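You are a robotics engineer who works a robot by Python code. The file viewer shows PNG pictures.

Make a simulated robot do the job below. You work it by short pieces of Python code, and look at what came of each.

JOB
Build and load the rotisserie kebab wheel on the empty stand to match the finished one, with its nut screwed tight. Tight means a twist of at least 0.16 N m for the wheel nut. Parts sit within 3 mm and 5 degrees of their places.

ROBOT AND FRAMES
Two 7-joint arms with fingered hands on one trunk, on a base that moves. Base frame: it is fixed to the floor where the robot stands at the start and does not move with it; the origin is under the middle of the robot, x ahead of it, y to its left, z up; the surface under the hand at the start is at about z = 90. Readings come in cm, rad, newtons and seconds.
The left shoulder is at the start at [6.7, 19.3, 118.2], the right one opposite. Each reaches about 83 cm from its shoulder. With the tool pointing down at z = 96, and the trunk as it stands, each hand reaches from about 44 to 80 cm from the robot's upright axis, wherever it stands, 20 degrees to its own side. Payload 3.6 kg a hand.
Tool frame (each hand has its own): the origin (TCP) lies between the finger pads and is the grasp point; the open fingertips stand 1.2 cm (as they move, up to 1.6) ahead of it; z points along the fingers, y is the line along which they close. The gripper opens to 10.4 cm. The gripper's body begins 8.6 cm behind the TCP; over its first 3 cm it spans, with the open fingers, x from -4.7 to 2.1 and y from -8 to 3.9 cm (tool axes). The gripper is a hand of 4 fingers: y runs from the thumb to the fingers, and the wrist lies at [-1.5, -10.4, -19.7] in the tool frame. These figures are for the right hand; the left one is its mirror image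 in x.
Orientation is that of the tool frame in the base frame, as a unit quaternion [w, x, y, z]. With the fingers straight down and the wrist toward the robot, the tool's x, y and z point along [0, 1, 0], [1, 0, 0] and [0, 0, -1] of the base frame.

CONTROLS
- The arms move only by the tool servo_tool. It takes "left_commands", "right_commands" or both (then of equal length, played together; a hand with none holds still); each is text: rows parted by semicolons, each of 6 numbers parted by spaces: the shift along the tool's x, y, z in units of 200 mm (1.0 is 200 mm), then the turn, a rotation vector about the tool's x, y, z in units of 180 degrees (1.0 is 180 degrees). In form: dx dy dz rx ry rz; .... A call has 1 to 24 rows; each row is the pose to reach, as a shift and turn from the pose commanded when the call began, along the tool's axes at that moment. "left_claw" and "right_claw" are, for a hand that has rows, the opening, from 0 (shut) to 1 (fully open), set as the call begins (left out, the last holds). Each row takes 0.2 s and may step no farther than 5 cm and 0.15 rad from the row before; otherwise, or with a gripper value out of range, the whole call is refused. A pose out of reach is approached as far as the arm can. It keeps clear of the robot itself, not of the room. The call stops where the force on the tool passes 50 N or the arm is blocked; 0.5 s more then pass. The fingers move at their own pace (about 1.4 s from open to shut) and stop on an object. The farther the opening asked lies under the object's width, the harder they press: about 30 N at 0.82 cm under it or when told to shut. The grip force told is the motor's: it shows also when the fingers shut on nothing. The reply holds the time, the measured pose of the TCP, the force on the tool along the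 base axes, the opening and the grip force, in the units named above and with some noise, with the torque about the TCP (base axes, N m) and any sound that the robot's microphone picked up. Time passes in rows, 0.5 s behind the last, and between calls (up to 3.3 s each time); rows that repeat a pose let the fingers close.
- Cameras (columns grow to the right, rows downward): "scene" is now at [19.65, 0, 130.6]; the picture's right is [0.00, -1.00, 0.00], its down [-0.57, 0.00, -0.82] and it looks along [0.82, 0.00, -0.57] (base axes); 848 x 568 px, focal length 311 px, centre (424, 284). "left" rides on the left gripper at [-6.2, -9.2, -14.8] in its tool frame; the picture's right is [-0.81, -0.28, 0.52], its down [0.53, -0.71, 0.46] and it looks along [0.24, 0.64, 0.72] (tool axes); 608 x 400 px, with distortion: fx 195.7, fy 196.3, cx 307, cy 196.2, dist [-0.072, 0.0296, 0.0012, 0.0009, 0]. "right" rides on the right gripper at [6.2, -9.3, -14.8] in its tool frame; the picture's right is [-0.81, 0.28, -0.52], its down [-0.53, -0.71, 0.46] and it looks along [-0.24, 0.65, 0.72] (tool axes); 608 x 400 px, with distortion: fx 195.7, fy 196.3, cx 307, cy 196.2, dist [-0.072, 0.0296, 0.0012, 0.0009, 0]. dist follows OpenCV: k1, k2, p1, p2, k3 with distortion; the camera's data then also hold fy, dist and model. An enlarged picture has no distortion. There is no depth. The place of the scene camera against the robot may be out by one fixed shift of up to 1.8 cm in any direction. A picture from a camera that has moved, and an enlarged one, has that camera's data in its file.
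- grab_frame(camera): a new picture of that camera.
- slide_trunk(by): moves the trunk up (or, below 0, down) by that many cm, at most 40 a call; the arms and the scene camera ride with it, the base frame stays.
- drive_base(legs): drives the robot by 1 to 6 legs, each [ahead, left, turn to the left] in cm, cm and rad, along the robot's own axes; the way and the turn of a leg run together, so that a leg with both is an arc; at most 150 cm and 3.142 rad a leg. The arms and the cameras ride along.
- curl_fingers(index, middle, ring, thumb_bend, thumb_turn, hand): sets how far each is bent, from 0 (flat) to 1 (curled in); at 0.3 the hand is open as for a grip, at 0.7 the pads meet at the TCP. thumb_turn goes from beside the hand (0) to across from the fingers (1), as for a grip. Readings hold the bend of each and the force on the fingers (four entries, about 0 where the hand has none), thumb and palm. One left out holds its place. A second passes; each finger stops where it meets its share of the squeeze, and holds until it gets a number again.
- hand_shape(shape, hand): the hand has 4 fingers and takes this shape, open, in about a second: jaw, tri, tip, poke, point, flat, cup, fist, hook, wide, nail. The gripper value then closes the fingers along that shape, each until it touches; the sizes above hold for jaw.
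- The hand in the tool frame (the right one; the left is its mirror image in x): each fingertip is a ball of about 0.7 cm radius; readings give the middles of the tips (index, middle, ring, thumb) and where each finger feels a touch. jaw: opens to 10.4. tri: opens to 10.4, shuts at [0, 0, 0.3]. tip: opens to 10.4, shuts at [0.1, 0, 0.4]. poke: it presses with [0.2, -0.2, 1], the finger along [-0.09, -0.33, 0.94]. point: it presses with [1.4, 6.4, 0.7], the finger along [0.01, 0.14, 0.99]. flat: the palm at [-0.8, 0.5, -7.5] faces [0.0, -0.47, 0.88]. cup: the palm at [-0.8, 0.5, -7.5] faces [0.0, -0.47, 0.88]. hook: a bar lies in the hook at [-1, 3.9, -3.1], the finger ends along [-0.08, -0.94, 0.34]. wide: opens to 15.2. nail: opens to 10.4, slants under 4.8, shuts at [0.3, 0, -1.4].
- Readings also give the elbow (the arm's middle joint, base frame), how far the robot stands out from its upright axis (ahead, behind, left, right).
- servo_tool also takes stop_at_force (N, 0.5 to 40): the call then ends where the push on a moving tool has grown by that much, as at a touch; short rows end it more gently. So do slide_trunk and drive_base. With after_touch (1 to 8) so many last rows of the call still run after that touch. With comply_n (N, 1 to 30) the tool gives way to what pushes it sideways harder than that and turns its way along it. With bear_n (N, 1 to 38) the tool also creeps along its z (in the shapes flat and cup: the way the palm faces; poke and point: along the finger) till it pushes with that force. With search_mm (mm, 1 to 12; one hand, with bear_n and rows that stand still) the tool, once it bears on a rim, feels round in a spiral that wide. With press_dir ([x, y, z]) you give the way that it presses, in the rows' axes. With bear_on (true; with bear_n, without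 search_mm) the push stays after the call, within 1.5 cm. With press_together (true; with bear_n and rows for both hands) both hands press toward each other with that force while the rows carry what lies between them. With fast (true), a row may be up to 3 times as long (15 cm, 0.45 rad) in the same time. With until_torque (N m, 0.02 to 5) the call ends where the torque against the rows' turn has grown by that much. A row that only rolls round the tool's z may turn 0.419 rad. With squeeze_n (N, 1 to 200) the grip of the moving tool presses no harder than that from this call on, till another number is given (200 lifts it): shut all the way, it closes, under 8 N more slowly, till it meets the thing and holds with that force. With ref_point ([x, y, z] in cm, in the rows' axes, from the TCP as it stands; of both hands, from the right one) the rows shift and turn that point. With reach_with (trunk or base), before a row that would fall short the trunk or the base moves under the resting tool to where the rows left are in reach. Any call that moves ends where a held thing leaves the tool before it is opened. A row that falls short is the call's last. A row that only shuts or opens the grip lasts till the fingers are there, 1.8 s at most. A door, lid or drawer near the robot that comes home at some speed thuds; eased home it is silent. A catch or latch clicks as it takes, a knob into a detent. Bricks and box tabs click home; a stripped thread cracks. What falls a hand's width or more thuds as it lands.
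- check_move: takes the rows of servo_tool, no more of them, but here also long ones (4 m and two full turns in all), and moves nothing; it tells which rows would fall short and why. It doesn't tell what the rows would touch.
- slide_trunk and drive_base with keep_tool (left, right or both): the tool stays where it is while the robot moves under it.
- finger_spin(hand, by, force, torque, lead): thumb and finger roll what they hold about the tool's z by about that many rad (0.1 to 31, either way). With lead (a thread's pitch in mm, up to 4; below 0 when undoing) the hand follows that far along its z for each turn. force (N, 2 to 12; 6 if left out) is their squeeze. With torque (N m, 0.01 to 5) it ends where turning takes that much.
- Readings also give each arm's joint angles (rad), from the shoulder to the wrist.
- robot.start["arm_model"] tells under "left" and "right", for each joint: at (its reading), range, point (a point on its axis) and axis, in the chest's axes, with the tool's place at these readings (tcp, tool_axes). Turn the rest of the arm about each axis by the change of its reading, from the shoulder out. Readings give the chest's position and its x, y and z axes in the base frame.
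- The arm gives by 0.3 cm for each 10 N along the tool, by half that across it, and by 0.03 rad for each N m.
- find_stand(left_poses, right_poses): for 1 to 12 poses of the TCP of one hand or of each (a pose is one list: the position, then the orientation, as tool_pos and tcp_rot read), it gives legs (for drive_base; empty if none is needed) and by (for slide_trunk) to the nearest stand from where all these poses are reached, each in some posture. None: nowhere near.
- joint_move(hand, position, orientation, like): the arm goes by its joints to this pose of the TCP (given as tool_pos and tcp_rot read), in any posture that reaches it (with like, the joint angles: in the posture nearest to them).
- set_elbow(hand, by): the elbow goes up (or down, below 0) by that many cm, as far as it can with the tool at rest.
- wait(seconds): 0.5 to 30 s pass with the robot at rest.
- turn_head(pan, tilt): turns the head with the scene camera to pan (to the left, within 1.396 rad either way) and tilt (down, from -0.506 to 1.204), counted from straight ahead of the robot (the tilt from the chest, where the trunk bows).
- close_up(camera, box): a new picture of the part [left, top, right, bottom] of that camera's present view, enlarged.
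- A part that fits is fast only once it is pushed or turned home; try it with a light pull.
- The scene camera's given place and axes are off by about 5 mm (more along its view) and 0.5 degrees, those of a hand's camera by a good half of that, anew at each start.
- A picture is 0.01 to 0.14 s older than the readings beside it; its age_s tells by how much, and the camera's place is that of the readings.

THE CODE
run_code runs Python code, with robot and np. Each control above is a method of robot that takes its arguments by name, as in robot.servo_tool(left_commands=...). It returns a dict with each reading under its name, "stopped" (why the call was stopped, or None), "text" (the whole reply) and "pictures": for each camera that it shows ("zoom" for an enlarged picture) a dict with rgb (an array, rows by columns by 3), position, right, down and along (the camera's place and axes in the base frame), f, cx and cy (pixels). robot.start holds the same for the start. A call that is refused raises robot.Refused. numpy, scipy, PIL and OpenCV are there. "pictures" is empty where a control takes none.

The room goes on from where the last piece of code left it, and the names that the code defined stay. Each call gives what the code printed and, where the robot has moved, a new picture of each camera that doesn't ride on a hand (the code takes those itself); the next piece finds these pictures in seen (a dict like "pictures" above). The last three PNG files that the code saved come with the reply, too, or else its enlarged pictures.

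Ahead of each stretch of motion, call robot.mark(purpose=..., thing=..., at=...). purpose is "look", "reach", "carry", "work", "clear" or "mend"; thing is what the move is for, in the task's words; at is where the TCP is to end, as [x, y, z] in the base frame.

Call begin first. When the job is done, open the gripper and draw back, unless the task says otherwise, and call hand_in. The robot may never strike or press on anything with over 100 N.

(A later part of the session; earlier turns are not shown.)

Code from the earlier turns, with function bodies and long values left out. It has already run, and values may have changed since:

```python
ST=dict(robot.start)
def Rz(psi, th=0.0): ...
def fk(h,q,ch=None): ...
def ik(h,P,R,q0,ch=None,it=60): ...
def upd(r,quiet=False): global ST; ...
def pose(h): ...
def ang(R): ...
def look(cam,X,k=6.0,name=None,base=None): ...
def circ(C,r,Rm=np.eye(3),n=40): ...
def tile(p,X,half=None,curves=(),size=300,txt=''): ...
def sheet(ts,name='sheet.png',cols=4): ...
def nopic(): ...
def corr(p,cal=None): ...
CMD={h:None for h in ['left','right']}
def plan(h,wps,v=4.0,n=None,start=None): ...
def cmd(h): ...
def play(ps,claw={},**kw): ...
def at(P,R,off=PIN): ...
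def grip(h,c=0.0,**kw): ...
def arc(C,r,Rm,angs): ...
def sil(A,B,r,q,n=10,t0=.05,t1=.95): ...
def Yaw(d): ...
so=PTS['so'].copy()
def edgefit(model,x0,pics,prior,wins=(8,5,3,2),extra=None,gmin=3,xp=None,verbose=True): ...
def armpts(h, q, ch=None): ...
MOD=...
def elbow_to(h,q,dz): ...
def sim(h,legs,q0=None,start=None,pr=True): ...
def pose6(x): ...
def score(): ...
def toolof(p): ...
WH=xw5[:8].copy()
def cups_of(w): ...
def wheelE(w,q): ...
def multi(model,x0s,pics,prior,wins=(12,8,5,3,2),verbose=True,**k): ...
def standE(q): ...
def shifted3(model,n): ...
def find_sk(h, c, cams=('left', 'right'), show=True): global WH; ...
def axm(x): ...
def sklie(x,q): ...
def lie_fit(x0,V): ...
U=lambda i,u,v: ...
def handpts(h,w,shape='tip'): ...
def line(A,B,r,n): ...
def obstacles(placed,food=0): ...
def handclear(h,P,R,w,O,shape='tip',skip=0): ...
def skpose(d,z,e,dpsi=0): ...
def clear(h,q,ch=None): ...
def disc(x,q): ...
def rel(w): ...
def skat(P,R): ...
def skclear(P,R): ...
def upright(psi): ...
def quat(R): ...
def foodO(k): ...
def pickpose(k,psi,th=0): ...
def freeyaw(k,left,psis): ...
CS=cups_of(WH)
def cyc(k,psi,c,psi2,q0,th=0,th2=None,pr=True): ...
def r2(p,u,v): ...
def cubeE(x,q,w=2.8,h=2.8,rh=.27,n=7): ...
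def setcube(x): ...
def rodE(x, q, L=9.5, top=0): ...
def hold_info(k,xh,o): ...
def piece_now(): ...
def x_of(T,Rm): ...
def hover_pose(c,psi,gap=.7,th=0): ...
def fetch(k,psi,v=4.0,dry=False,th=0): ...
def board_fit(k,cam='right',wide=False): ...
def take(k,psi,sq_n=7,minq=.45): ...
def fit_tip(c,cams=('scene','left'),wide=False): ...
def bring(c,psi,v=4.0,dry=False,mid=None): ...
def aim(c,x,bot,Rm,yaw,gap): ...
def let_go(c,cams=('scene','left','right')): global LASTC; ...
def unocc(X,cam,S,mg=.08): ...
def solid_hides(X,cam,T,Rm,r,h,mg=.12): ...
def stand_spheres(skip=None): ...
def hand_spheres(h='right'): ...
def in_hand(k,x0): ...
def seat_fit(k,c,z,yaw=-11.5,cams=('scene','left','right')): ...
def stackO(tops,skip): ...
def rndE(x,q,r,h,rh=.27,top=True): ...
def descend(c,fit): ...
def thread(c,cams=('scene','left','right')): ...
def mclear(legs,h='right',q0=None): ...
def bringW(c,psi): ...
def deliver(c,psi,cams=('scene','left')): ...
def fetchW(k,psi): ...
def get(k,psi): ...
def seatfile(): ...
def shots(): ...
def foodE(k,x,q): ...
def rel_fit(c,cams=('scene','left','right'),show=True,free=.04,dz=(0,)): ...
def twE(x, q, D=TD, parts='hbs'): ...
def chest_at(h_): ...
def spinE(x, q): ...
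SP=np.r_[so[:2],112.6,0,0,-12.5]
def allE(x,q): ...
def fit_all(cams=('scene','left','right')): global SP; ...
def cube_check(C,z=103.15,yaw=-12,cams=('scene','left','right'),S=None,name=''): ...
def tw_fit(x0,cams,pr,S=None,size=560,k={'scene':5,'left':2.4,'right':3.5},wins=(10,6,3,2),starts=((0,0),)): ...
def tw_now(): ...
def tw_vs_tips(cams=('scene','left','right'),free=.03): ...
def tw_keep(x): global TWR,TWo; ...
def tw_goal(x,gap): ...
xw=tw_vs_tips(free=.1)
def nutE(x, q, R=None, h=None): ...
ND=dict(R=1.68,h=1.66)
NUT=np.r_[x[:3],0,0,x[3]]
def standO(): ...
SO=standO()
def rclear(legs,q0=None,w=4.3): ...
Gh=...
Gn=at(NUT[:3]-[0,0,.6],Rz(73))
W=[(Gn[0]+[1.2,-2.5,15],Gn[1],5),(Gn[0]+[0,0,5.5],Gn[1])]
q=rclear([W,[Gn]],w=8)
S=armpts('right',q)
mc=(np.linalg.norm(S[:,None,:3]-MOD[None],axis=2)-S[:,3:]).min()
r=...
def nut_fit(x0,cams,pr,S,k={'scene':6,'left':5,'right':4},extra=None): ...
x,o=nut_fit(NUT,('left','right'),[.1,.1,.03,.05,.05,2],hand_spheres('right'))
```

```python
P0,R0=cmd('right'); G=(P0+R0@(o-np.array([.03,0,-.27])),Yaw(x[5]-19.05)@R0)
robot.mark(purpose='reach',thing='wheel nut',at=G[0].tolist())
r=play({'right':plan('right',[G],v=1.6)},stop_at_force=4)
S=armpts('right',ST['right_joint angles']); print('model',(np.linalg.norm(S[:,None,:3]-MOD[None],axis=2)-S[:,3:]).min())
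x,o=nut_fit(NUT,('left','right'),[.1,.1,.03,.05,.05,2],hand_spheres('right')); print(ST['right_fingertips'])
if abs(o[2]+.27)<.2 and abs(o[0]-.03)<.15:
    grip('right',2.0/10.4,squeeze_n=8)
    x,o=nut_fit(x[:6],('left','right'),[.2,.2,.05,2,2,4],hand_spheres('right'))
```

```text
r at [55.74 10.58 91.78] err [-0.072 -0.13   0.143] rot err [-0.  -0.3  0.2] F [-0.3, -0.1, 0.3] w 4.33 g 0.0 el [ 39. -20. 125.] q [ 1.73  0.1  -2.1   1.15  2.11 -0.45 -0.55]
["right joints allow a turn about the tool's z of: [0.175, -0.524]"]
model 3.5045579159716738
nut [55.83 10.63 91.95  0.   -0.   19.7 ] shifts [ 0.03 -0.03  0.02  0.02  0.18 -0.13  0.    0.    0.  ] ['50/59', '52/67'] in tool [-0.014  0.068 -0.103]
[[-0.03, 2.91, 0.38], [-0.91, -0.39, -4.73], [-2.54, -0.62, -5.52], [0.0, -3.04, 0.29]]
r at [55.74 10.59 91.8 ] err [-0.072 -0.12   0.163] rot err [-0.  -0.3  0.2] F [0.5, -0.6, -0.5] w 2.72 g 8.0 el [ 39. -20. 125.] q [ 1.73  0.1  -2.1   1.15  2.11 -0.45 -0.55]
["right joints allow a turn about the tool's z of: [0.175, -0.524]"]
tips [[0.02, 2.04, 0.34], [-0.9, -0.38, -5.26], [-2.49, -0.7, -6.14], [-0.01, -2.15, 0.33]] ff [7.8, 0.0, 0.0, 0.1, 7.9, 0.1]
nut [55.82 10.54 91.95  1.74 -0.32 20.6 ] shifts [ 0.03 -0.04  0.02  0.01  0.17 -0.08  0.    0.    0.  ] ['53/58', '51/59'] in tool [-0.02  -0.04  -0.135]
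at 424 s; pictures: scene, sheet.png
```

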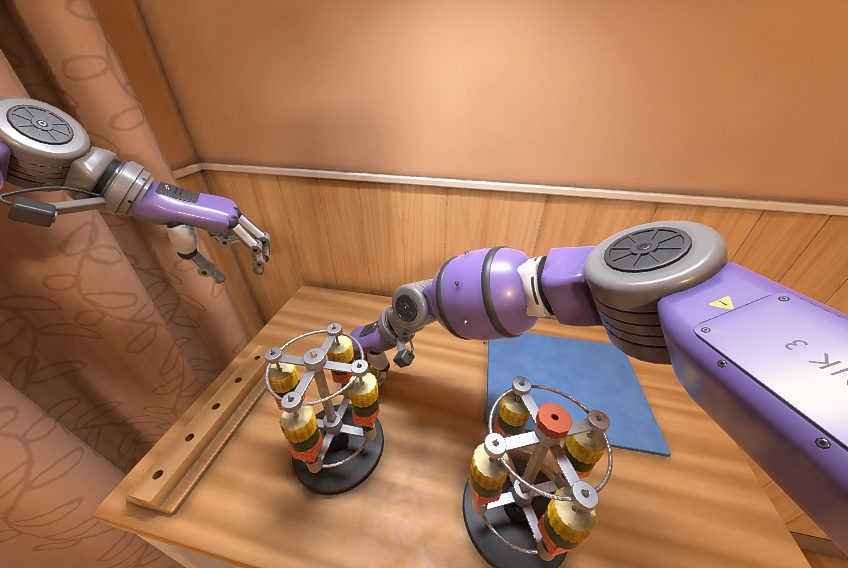

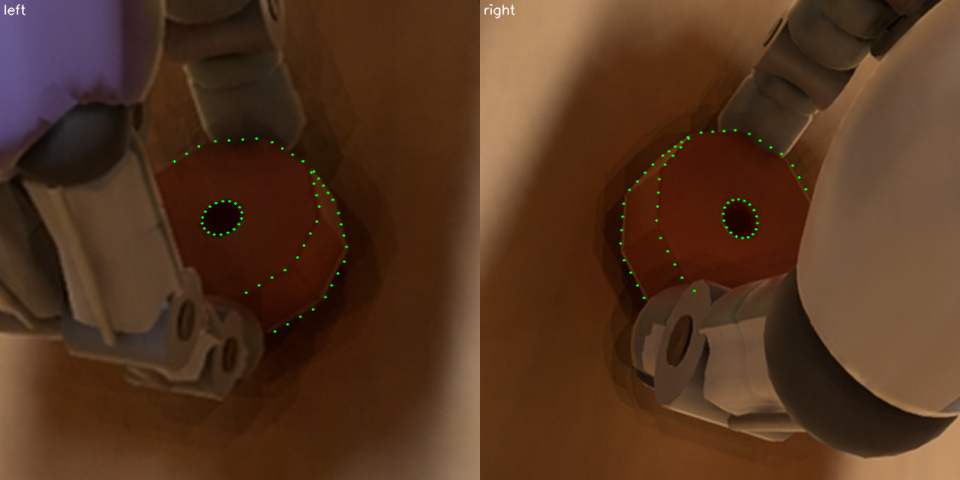

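```python
Pm,Rr=pose('right'); NO=o.copy(); NR=Rr.T@pose6(x[:6]); NH=1.65
def nut_now():
    P,R=pose('right'); return x_of(P+R@NO,R@NR)
def studE(t,q): return np.vstack([sil(t-[0,0,.2],t-[0,0,.75],.295,q,5,0,1),arc(t,.215,np.eye(3),np.arange(0,360,30))])
TWX=xw[:6].copy()
def top_fit(cams=('scene','left'),nut=None,stud=True,size=600):
    global TWX
    X=np.r_[so[:2],112]; V=[look(cm,X,{'scene':4.6,'left':2.9,'right':2.1}[cm]) for cm in cams]; S=hand_spheres('right'); MK={}
    def mod(x,q):
        E=[twE(x[:6],q)]
        if stud: E.append(studE(x[6:9],q))
        if nut is not None: E.append(nutE(x[9:15],q))
        return np.vstack(E)
    x0=np.r_[TWX,SP[:3],nut if nut is not None else np.zeros(6)]
    if nut is not None: nutE.o=nut[:3].copy(); nutE.yaw=nut[5]
    for p in V:
        q=corr(p); A=mod(x0,q)[:,:3]; mk=unocc(A,q['position'],S)
        if nut is not None:
            n=len(nutE(nut,q)); mk[:-n]&=~solid_hides(A[:-n],q['position'],nut[:3],np.eye(3),1.6,1.35)
        MK[p['cam']]=mk
    m=shifted3(lambda x,q:mod(x,q)[MK[q['cam']]],15); pr=[.2,.2,.1,1.5,1.5,3,.15,.15,.05,.25,.25,.2,3,3,10]+[.08]*3+[.15]*3+[.06]*3
    ex=lambda x:(x[6:8]-x[:2])/.06
    st=[np.r_[x0,np.zeros(9)]]
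    if nut is not None: st=[np.r_[x0[:9],nut+[-a,-b,0,0,0,0],0,0,0,a,b,0,0,0,0] for a,b in((0,0),(.15,0),(-.15,0),(0,.15),(0,-.15))]
    x=multi(m,st,V,pr,wins=(10,6,3,2),verbose=False,extra=ex); TWX=x[:6].copy()
    if stud: SP[:3]=x[6:9]
    print('wheel',x[:6].round(2),'stud',x[6:9].round(2),'shifts',x[15:].round(2),edgefit.inl)
    if nut is not None: print('nut',x[9:15].round(2),'vs pred',(x[9:15]-nut).round(2),'bottom-stud',(x[9:12]-pose6(x[9:15])[:,2]*NH-x[6:9]).round(3))
    sheet([tile(p,X+[0,0,.5],7 if nut is None else 3.6,[m(x,corr(p))[:,:3]],size,p['cam']) for p in V]); return x
xt=top_fit()
Rh=Rz(88); Gh=(SP[:3]+[0,0,.55+NH]-Rh@NO,Rh); P0,R0=cmd('right')
W=[(P0+[.6,-.2,23.5],R0,4),(Gh[0]+[3,-.7,1.3],Gh[1],1.5),Gh]; rclear([W])
robot.mark(purpose='carry',thing='wheel nut',at=Gh[0].tolist())
r=play({'right':plan('right',W,v=3.2)}); print(ST['right_finger forces'])
xt=top_fit(('scene','left','right'),nut=nut_now())
```

```text
wheel [ 43.74  13.56 110.15   0.02   0.04  79.76] stud [ 43.71  13.62 112.69] shifts [-0.   -0.05  0.    0.   -0.    0.    0.    0.02  0.05] ['190/227', '206/227']
[ 43.7  13.7 114.8] model 3.8 arm-stand 2.0 hand-stand 2.5 err -0.001 [ 36. -23. 142.] [ 2.26  0.21 -1.95  1.7   2.21 -0.64 -0.33]
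r at [ 43.58  13.63 114.71] err [-0.116 -0.03  -0.045] rot err [-0.1  0.1 -0.2] F [-0.5, 1.4, -0.3] w 2.71 g 7.7 el [ 36. -24. 142.] q [ 2.27  0.22 -1.96  1.71  2.21 -0.64 -0.32]
["right joints allow a turn about the tool's z of: [0.698, -1.745]"]
[7.8, 0.0, 0.1, 0.0, 7.9, 0.0]
wheel [ 43.68  13.55 110.21   0.24   0.17  79.7 ] stud [ 43.68  13.55 112.69] shifts [ 0.06 -0.05 -0.05 -0.08  0.01 -0.03  0.    0.01  0.06] ['182/217', '154/177', '142/160']
nut [ 43.68  13.51 114.94  -0.89   1.44  34.23] vs pred [ 0.08 -0.08  0.1  -2.51  0.88 -0.28] bottom-stud [-0.043 -0.063  0.603]
at 428 s; pictures: scene, sheet.png
```

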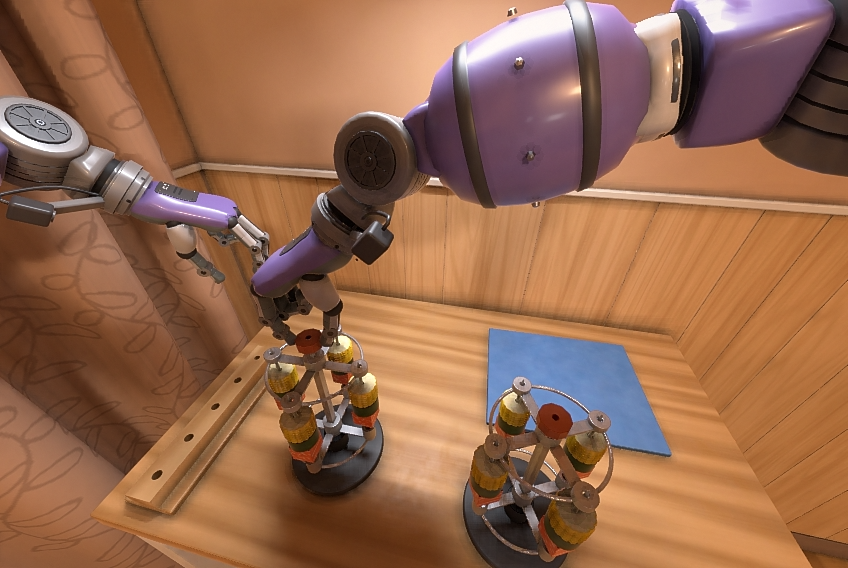

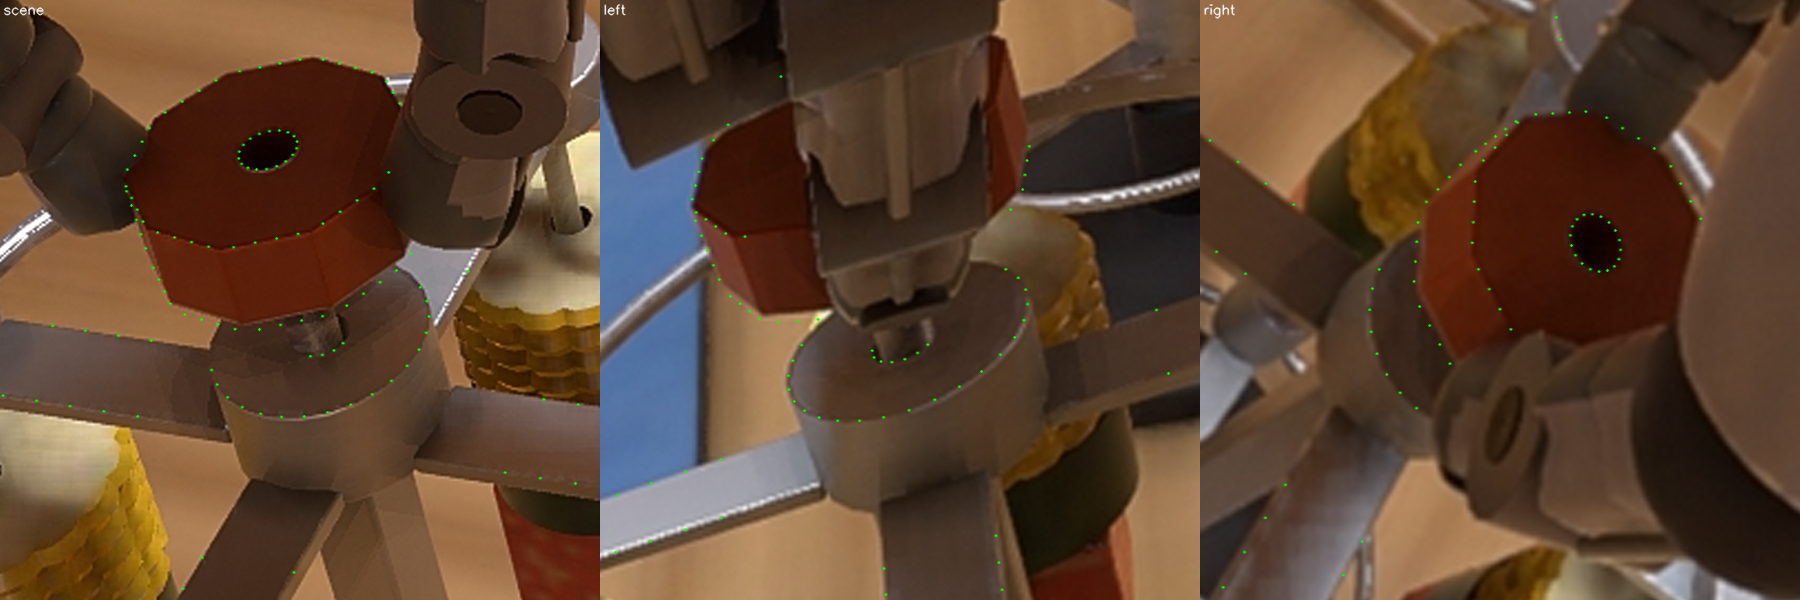

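```python
ND['h']=1.2; Pm,Rr=pose('right'); NO=Rr.T@(xt[9:12]-Pm); NR=Rr.T@pose6(xt[9:15])
P0,R0=cmd('right'); P1=P0+[.03,.06,0]; z0=Pm[2]
robot.mark(purpose='work',thing='wheel nut',at=(P1-[0,0,.9]).tolist())
r=play({'right':[(P1-[0,0,d_],R0) for d_ in(.2,.4,.52,.62,.72,.82,.92,1.02,1.12,1.25,1.4,1.55)]},stop_at_force=2)
print('down',z0-pose('right')[0][2],ST['right_finger forces'],ST['right_moment'])
xt=top_fit(('scene','left','right'),nut=nut_now(),stud=False)
```

```text
STOPPED: stopped in row 11 (right hand): the force on the tool changed by as much as was asked; the commanded pose now lies on the row's line, as far along as the tool got
r at [ 43.64  13.68 113.59] err [-0.086 -0.04   0.385] rot err [ 0.   0.1 -0.2] F [0.2, 0.1, 0.5] w 2.71 g 8.1 el [ 36. -23. 142.] q [ 2.25  0.21 -1.96  1.71  2.19 -0.62 -0.32]
["right joints allow a turn about the tool's z of: [0.524, -1.745]", "stopped in row 11 (right hand): the force on the tool changed by as much as was asked; the commanded pose now lies on the row's line, as far along as the tool got"]
down 1.1199999999999903 [8.0, 0.1, 0.1, 0.0, 8.1, 0.0] [0.0, -0.02, -0.03]
wheel [ 43.68  13.58 110.23  -0.11   0.23  79.66] stud [ 43.69  13.59 112.69] shifts [ 0.07 -0.02 -0.08  0.04 -0.05 -0.03 -0.01  0.03  0.07] ['180/200', '131/141', '130/146']
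nut [ 43.67  13.66 113.96  -0.84   0.77  34.08] vs pred [-0.06  0.1   0.14 -0.06 -0.67 -0.16] bottom-stud [-0.033  0.054 -0.382]
at 430 s; pictures: scene, sheet.png
```

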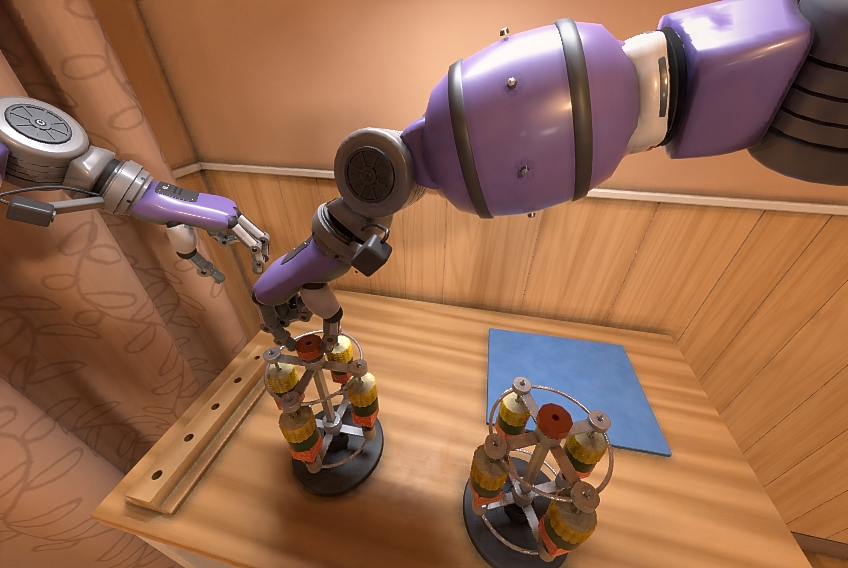

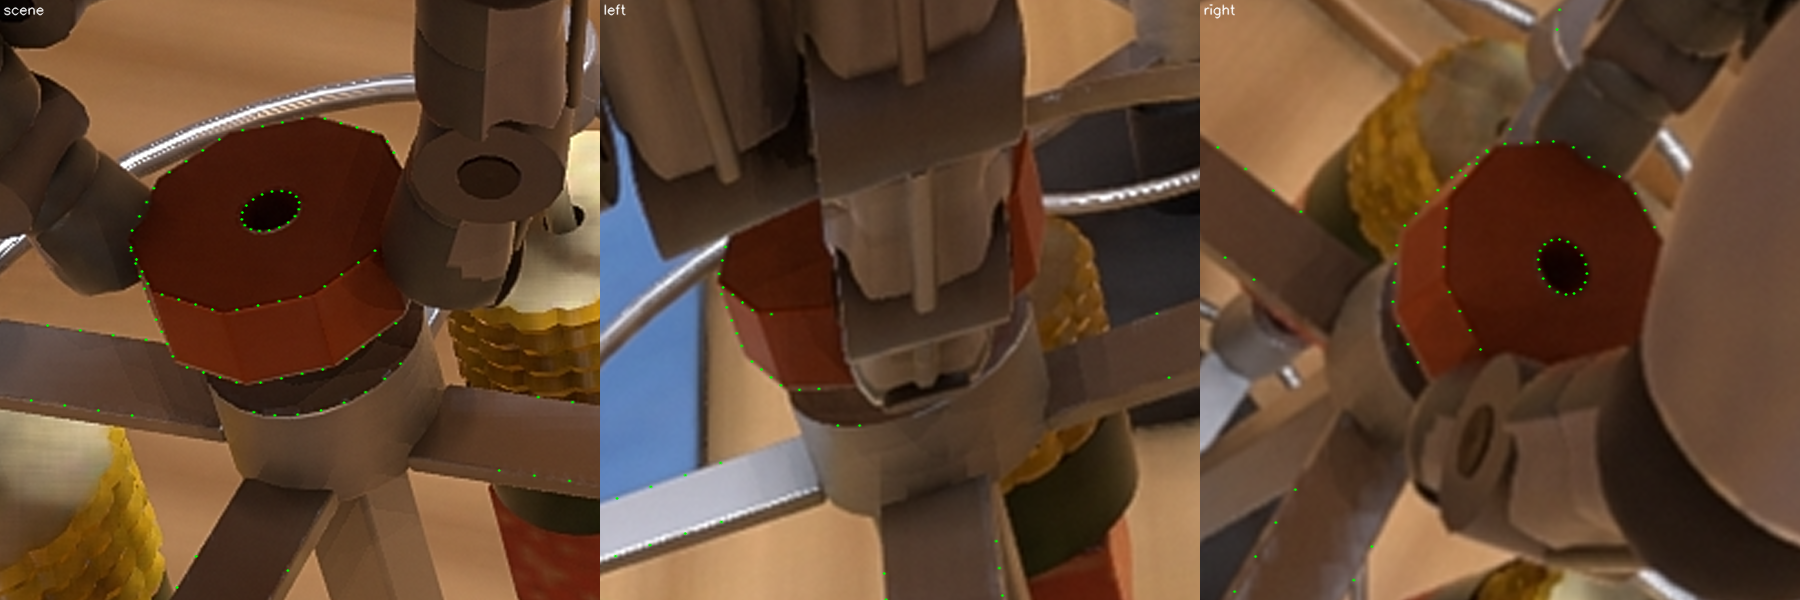

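```python
robot.mark(purpose='work',thing='wheel nut',at=(pose('right')[0]-[0,0,.2]).tolist())
r=upd(robot.finger_spin(hand='right',by=12.56,force=5,torque=.08,lead=1.0)); CMD['right']=None
print('\n'.join(l for l in r['text'].split('\n') if not l.startswith('left_')))
def nut_seat(z0):
    global TWX
    best=None; X=np.r_[so[:2],112]; cams=('scene','left','right'); V=[look(cm,X,{'scene':4.6,'left':2.9,'right':2.1}[cm]) for cm in cams]; S=hand_spheres('right')
    for yw in(0,9,18,27):
        nut=np.r_[TWX[:2],z0,0,0,yw]; nutE.o=nut[:3].copy(); nutE.yaw=yw; MK={}; mod=lambda x,q:np.vstack([twE(x[:6],q),nutE(x[6:12],q)]); x0=np.r_[TWX,nut]
        for p in V:
            q=corr(p); A=mod(x0,q)[:,:3]; mk=unocc(A,q['position'],S); n=len(nutE(nut,q)); mk[:-n]&=~solid_hides(A[:-n],q['position'],nut[:3],np.eye(3),1.6,1.35); MK[p['cam']]=mk
        m=shifted3(lambda x,q:mod(x,q)[MK[q['cam']]],12)
        x=edgefit(m,np.r_[x0,np.zeros(9)],V,[.2,.2,.1,1.5,1.5,3,.2,.2,.25,2,2,8]+[.08]*3+[.15]*3+[.06]*3,wins=(12,7,3,2),verbose=False); s=score()/sum(v.sum() for v in MK.values())
        if best is None or s>best[0]: best=(s,x,[tile(p,X+[0,0,.5],3.6,[m(x,corr(p))[:,:3]],560,p['cam']) for p in V])
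    s,x,ts=best; TWX=x[:6].copy(); sheet(ts); print('wheel',x[:6].round(2),'nut',x[6:12].round(2),'nut top over wheel underside %.3f'%(x[8]-x[2]),'q %.2f'%s); return x
xn=nut_seat(113.8)
```

```text
t: 468.2
right_tool_pos: [43.71, 13.63, 113.52]
right_tcp_rot: [-0.001, 0.019, 1.0, 0.0]
right_ft_force: [0.6, -0.5, 0.3]
right_moment: [0.01, 0.01, 0.02]
right_width: 3.34
right_grip_force: 0.1
right_shape: tip
right_bend: [0.57, 0.95, 0.97, 0.59, 1.0]
right_finger forces: [0.0, 0.0, 0.0, 0.0, 0.0, 0.0]
right_fingertips: [[0.59, 2.39, 0.36], [-0.81, -0.32, -5.1], [-2.49, -0.6, -5.78], [-0.59, -2.37, 0.25]]
right_joint angles: [2.246, 0.213, -1.967, 1.714, 2.187, -0.616, -0.316]
right_elbow: [35.94, -22.77, 141.2]
trunk travel left (down, up): [-51.1, 2.6]
robot x, y, heading: [5.12, -0.0, -0.002]
stands out: [55.9, 26.0, 53.0, 29.5]
chest position: [5.49, -0.03, 129.44]
chest axes: [[0.9742, 0.0001, -0.2257], [-0.0001, 1.0, 0.0], [0.2257, 0.0, 0.9742]]
head pan, tilt: [0.0, 0.606]
fingers rolled: 12.566
strokes: 19
wheel [ 43.71  13.73 110.3    0.48  -0.41  79.83] nut [ 43.67  13.62 113.63   0.15   0.22  14.21] nut top over wheel underside 3.322 q 0.54
at 468 s; pictures: scene, sheet.png
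```

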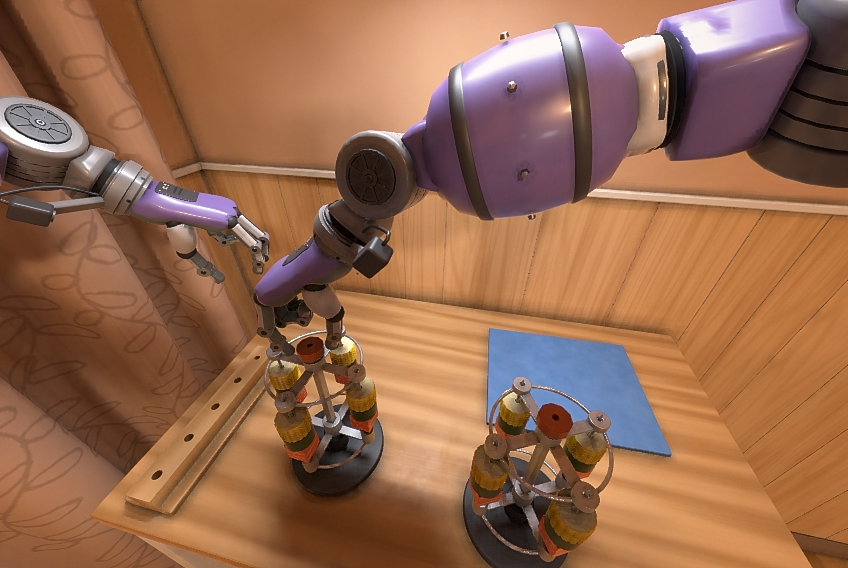

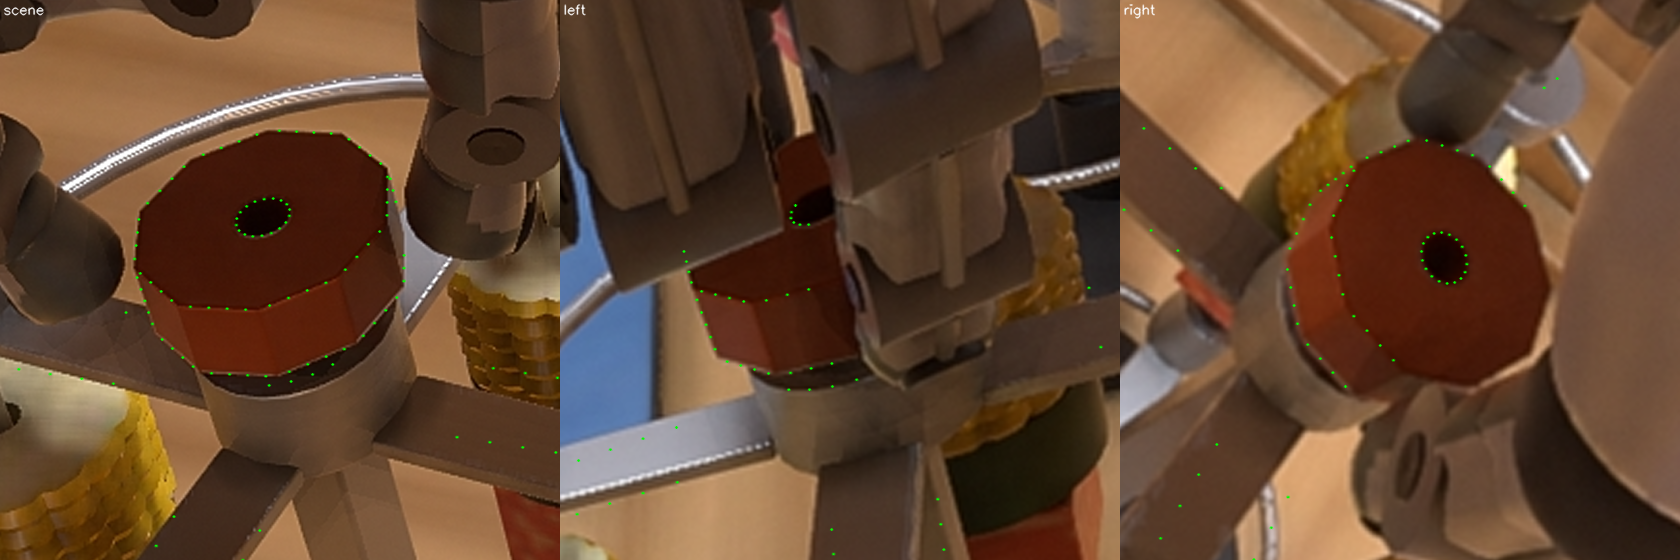

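```python
X=np.r_[so[:2],110.8]; cams=('scene','left'); V=[look(cm,X,{'scene':4.6,'left':2.9,'right':2.1}[cm]) for cm in cams]; S=hand_spheres('right'); res=[]
for yw in range(55,84,3):
    x0=np.r_[43.7,13.6,110.2,0,0,yw]; MK={p['cam']:unocc(twE(x0,corr(p))[:,:3],corr(p)['position'],S) for p in V}
    m=shifted3(lambda x,q:twE(x[:6],q)[MK[q['cam']]],6)
    x=edgefit(m,np.r_[x0,np.zeros(9)],V,[.2,.2,.1,1.5,1.5,3]+[.08]*3+[.15]*3+[.06]*3,wins=(12,7,3,2),verbose=False); res.append((score()/sum(v.sum() for v in MK.values()),x))
s,x=max(res,key=lambda t:t[0]); print('top',s,x[:6]); TWX=x[:6].copy()
t1=[tile(p,X,8,[twE(x[:6],corr(p))[:,:3]],600) for p in V]
X=WH[:3]+[0,0,.5]; V=[look('scene',X,4.5),look('left',X,3.3)]; res=[]
for yw in range(58,84,3):
    m=shifted3(lambda x,q:wheelE(x[:6],q),6); x=edgefit(m,np.r_[WH[:5],yw,np.zeros(9)],V,[.1,.1,.05,1,1,3]+[.08]*3+[.15]*3+[.06]*3,wins=(12,7,3,2),verbose=False); res.append((score(),x))
s,x=max(res,key=lambda t:t[0]); print('bottom',s,x[:6])
sheet(t1+[tile(p,X,8,[wheelE(x[:6],corr(p))[:,:3]],600) for p in V],cols=2)
```

```text
top 0.8093525179856115 [ 43.607  13.585 110.225   0.171   0.021  73.417]
bottom 125 [43.719 13.69  95.883 -1.602 -0.562 72.834]
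at 468 s; pictures: sheet.png
```

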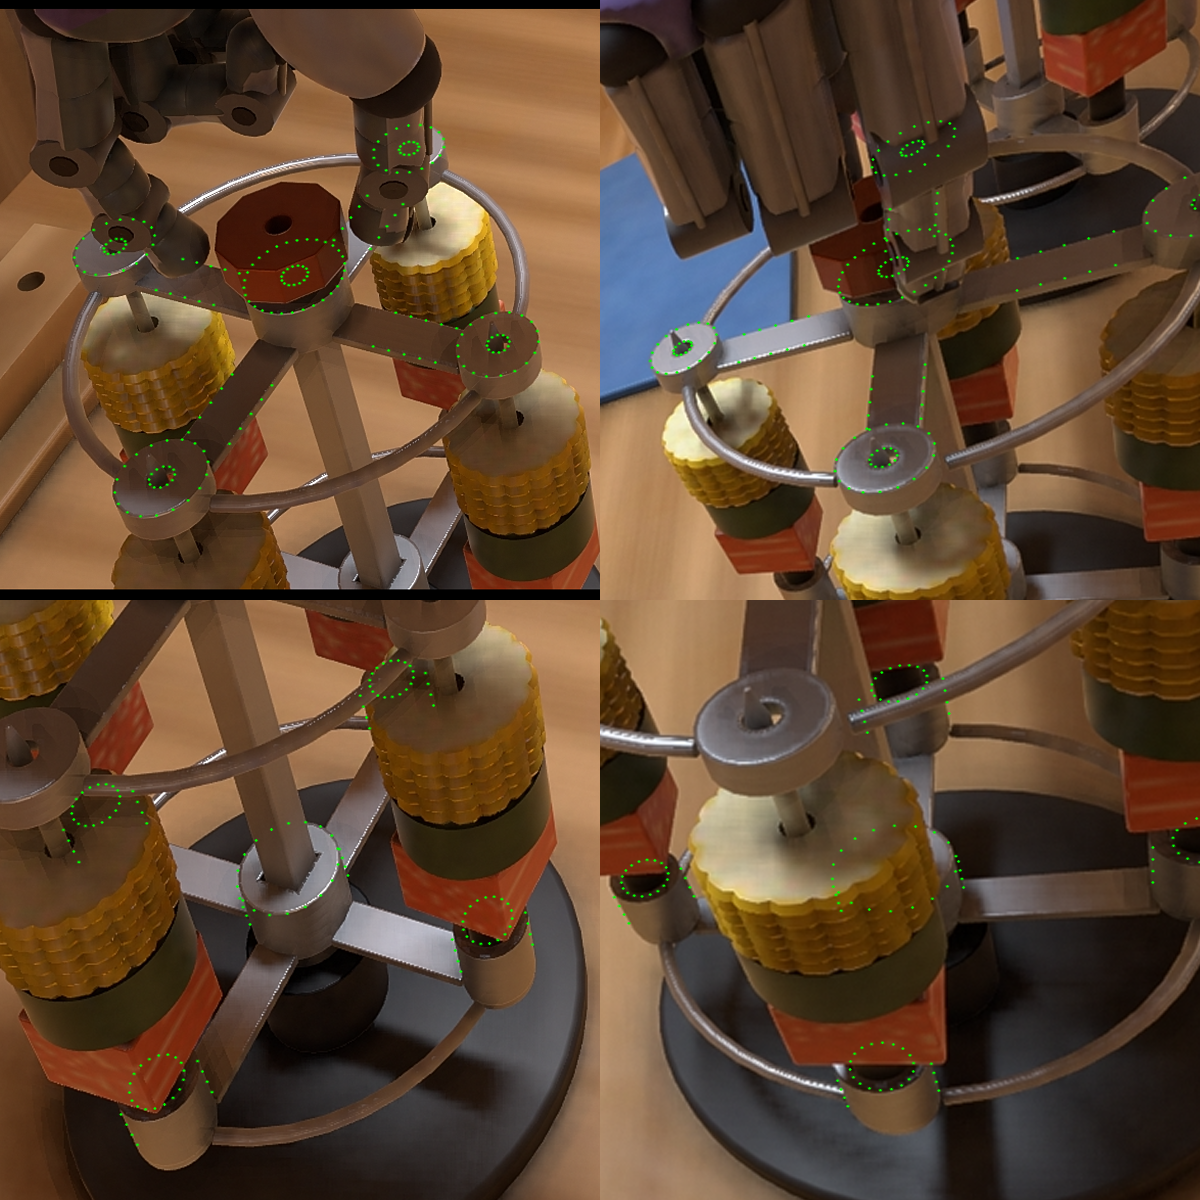

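```python
WH[:6]=[43.72,13.69,95.9,0,0,73]
robot.mark(purpose='work',thing='wheel nut',at=(pose('right')[0]-[0,0,.15]).tolist())
r=upd(robot.finger_spin(hand='right',by=6.5,force=6,torque=.07,lead=1.7)); CMD['right']=None
print('\n'.join(l for l in r['text'].split('\n') if not l.startswith(('left_','chest','trunk','robot x','stands','head'))))
def top_yaw(lo=50,hi=84):
    global TWX
    X=np.r_[so[:2],110.8]; V=[look(cm,X,{'scene':4.6,'left':2.9}[cm]) for cm in('scene','left')]; S=hand_spheres('right'); res=[]
    for yw in [TWX[5]]+list(range(lo,hi,3)):
        x0=np.r_[43.65,13.6,110.2,0,0,yw]; MK={}
        for p in V: q=corr(p); A=twE(x0,q)[:,:3]; MK[p['cam']]=unocc(A,q['position'],S)&~solid_hides(A,q['position'],np.r_[43.65,13.6,113.6],np.eye(3),1.6,1.7)
        m=shifted3(lambda x,q:twE(x[:6],q)[MK[q['cam']]],6)
        x=edgefit(m,np.r_[x0,np.zeros(9)],V,[.2,.2,.1,1.5,1.5,3]+[.08]*3+[.15]*3+[.06]*3,wins=(12,7,3,2),verbose=False); res.append((score()/sum(v.sum() for v in MK.values()),x))
        if res[-1][0]>.88: break
    s,x=max(res,key=lambda t:t[0]); print('top wheel %.2f'%s,x[:6].round(2)); TWX=x[:6].copy()
top_yaw(); xn=nut_seat(113.5)
```

```text
STOPPED: the twist at the wrist rose to the torque asked for
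t: 487.0
right_tool_pos: [43.7, 13.56, 113.29]
right_tcp_rot: [-0.001, 0.019, 1.0, -0.001]
right_ft_force: [0.3, 0.3, -0.6]
right_mean force: [-0.14, -0.4, 0.17]
right_moment: [-0.01, -0.02, 0.0]
right_width: 3.77
right_grip_force: 0.0
right_shape: tip
right_bend: [0.55, 0.95, 0.97, 0.56, 1.0]
right_finger forces: [0.0, 0.0, 0.0, 0.1, 0.0, 0.0]
right_fingertips: [[0.01, 2.5, 0.46], [-0.81, -0.32, -5.1], [-2.49, -0.55, -5.95], [0.04, -2.53, 0.25]]
right_joint angles: [2.244, 0.211, -1.969, 1.716, 2.183, -0.613, -0.316]
right_elbow: [36.14, -23.24, 141.23]
fingers rolled: 5.952
strokes: 8
stopped: the twist at the wrist rose to the torque asked for
top wheel 0.88 [ 43.62  13.67 110.21   0.18   0.1   77.85]
wheel [ 43.62  13.67 110.22   0.21   0.01  77.94] nut [ 43.67  13.63 113.55  -0.08   0.42  16.22] nut top over wheel underside 3.334 q 0.88
at 487 s; pictures: scene, sheet.png
```

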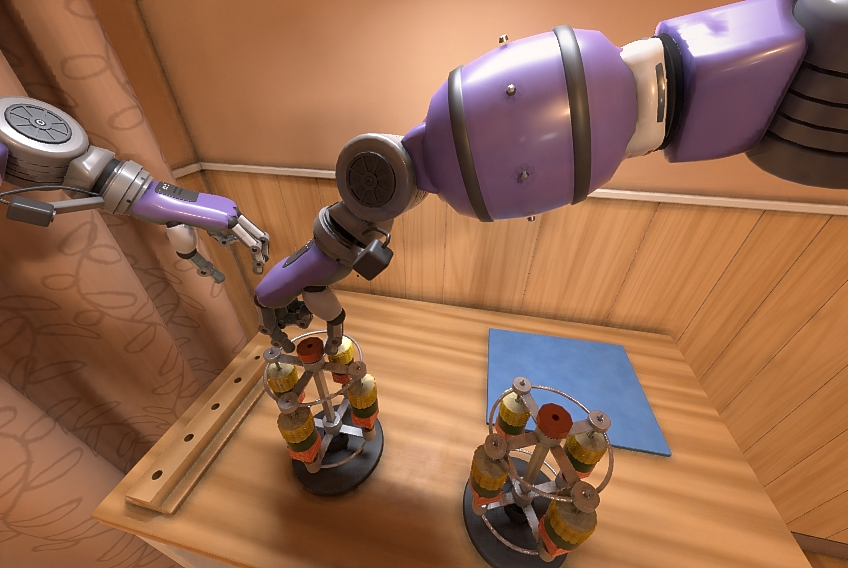

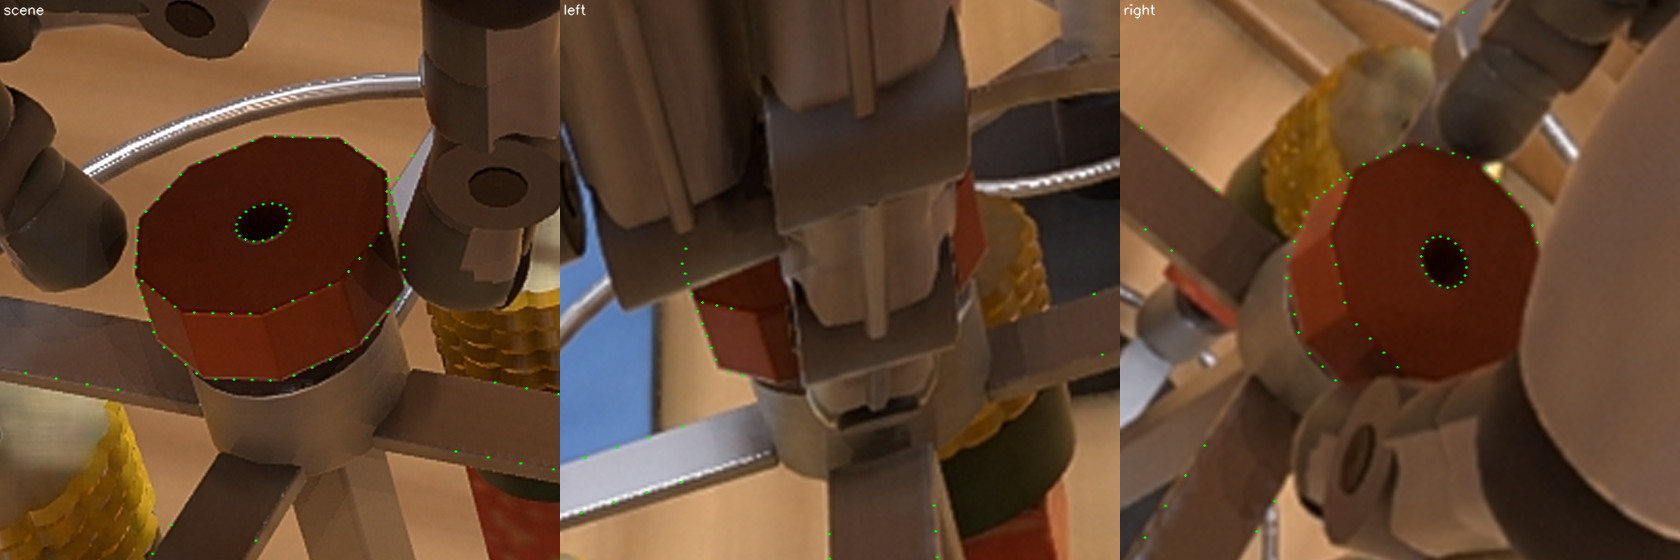

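```python
Pm,Rr=pose('right'); psiN=xn[11]+18+72; print(ang(Rr),psiN)
off=np.array([43.68,13.65,0])-np.r_[xn[6:8],0]
xq,o=nut_fit(xn[6:12].copy(),('scene','left','right'),[.1,.1,.05,.5,.5,2],hand_spheres('right'))
G=(Pm+Rr@(o*[1,1,0]),Rz(psiN)); rclear([[G],[(G[0],Rz(psiN-45))]])
robot.mark(purpose='work',thing='wheel nut',at=G[0].tolist())
r=play({'right':plan('right',[G],v=2.5)})
M0=np.array(ST['right_moment'])
grip('right',2.0/10.4,squeeze_n=22); print('M open',M0,'M shut',ST['right_moment'],ST['right_ft_force'])
P0,R0=cmd('right')
r=play({'right':[(P0,Yaw(-1.15*i)@R0) for i in range(1,25)]},until_torque=.2)
print('turned',(ang(R0)-ang(pose('right')[1]))[0],'M',ST['right_moment'],ST['right_finger forces'],ST['right_fingertips'])
top_yaw(); xn=nut_seat(113.52)
```

```text
[87.823  0.112  0.117] 106.22021288189273
nut [ 43.68  13.65 113.56   0.02   0.28  15.92] shifts [ 0.01 -0.   -0.    0.07 -0.04 -0.04 -0.02  0.01  0.01] ['82/88', '12/16', '56/59'] in tool [ 0.099 -0.08  -0.226]
[ 43.6  13.5 113.3] model 17.0 arm-stand 7.2 hand-stand 1.6 err -0.001 [ 38. -23. 137.] [ 2.08  0.2  -1.81  1.56  2.28 -0.88 -0.74]
[ 43.6  13.5 113.3] model 17.0 arm-stand 7.2 hand-stand 1.6 err -0.001 [ 30. -17. 151.] [ 2.65 -0.02 -2.34  1.89  2.09 -0.19  0.44]
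r at [ 43.53  13.62 113.31] err [-0.068  0.137  0.02 ] rot err [ 0.3 -0.2  0.2] F [-1.3, 0.0, -0.4] w 3.71 g 0.0 el [ 38. -23. 137.] q [ 2.07  0.21 -1.79  1.56  2.26 -0.89 -0.73]
["right joints allow a turn about the tool's z of: [0.873, -1.571]"]
r at [ 43.56  13.59 113.29] err [-0.038  0.107 -0.   ] rot err [ 0.3 -0.2  0.1] F [0.7, -1.2, 0.0] w 2.75 g 22.1 el [ 38. -23. 137.] q [ 2.07  0.21 -1.79  1.56  2.26 -0.89 -0.73]
["right joints allow a turn about the tool's z of: [0.873, -1.571]"]
tips [[0.0, 1.98, 0.33], [-0.8, -0.37, -5.27], [-2.48, -0.65, -6.08], [0.22, -2.0, 0.3]] ff [19.4, 0.1, 0.1, 0.0, 19.6, 0.0]
M open [ 0.   -0.03  0.  ] M shut [0.0, -0.01, -0.01] [0.7, -1.2, 0.0]
STOPPED: stopped in row 16 (right hand): the torque grew by the amount asked; the commanded pose is now the measured one
r at [ 43.57  13.57 113.3 ] err [-0.028  0.087  0.01 ] rot err [-0.   0.  10.6] F [0.5, -0.5, -0.3] w 2.65 g 21.8 el [ 36. -23. 141.] q [ 2.24  0.22 -1.96  1.72  2.19 -0.62 -0.34]
["right joints allow a turn about the tool's z of: [0.524, -1.92]", 'stopped in row 16 (right hand): the torque grew by the amount asked; the commanded pose is now the measured one']
turned 17.022340693826152 M [0.04, 0.0, 0.2] [19.8, 0.0, 0.1, 0.0, 20.7, 0.0] [[0.06, 1.99, 0.22], [-0.8, -0.25, -5.74], [-2.48, -0.58, -6.61], [0.22, -2.0, 0.3]]
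top wheel 0.90 [ 43.58  13.67 110.2    0.12   0.06  72.13]
wheel [ 43.57  13.68 110.21   0.08   0.08  72.15] nut [ 43.62  13.64 113.54  -0.13   0.47   3.74] nut top over wheel underside 3.324 q 0.90
at 495 s; pictures: scene, sheet.png
```

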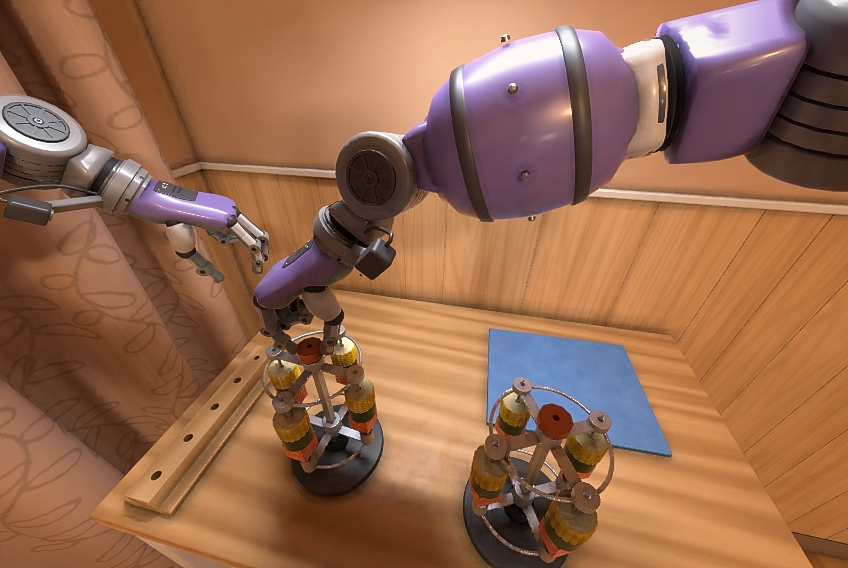

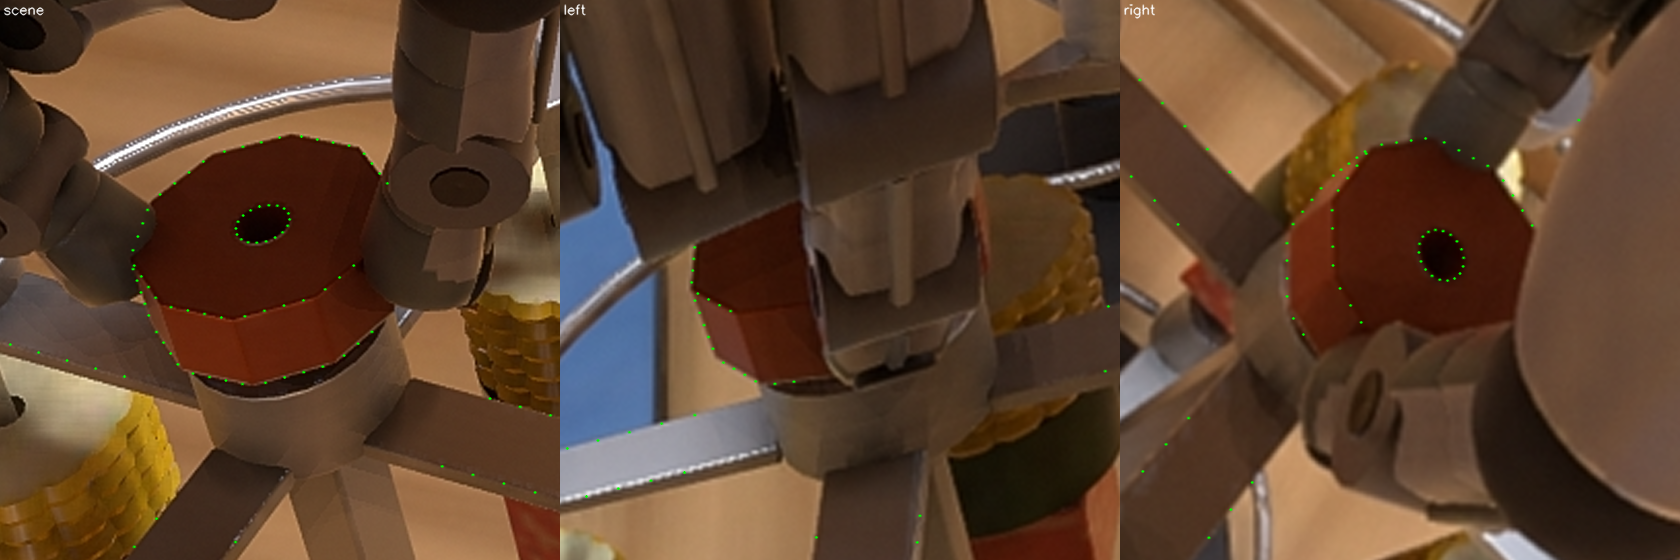

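```python
P0,R0=cmd('right')
r=play({'right':[(P0,Yaw(-.7*i)@R0) for i in range(1,4)]})
print('M',ST['right_moment'],ST['right_finger forces'],ang(pose('right')[1]))
print([l for l in r['text'].split('\n') if 'sound' in l.lower() or 'heard' in l.lower() or 'crack' in l.lower()])
top_yaw(); xn=nut_seat(113.52)
V=[look('scene',WH[:3],4.5),look('left',WH[:3],3.3)]
m=shifted3(lambda x,q:wheelE(x[:6],q),6); xb=multi(m,[np.r_[WH[:5],yw,np.zeros(9)] for yw in(70,72,74)],V,[.1,.1,.05,1,1,3]+[.08]*3+[.15]*3+[.06]*3,wins=(12,7,3,2)); print(xb[:6])
```

```text
r at [ 43.56  13.58 113.3 ] err [-0.01  0.01  0.  ] rot err [0. 0. 0.] F [0.2, -0.8, 0.0] w 2.65 g 22.0 el [ 36. -23. 141.] q [ 2.26  0.21 -1.98  1.73  2.18 -0.6  -0.29]
["right joints allow a turn about the tool's z of: [0.524, -1.92]"]
M [-0.02, 0.0, 0.25] [20.0, 0.1, 0.1, 0.0, 21.0, 0.0] [87.136  0.     0.   ]
[]
top wheel 0.90 [ 43.58  13.67 110.2    0.16   0.02  72.1 ]
wheel [ 43.57  13.68 110.21   0.04   0.09  72.06] nut [ 43.63  13.63 113.55  -0.33   0.47   2.38] nut top over wheel underside 3.331 q 0.89
edgefit [43.662 13.715 95.886 -0.553  1.466 71.538 -0.013 -0.012 -0.064 -0.    -0.     0.    -0.013  0.015  0.016] sd [0.047 0.046 0.04  0.259 0.254 0.097 0.047 0.052 0.058 0.15  0.15  0.15  0.046 0.046 0.05 ] inl ['61/130', '78/130']
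[43.662 13.715 95.886 -0.553  1.466 71.538]
at 496 s; pictures: scene, sheet.png
```

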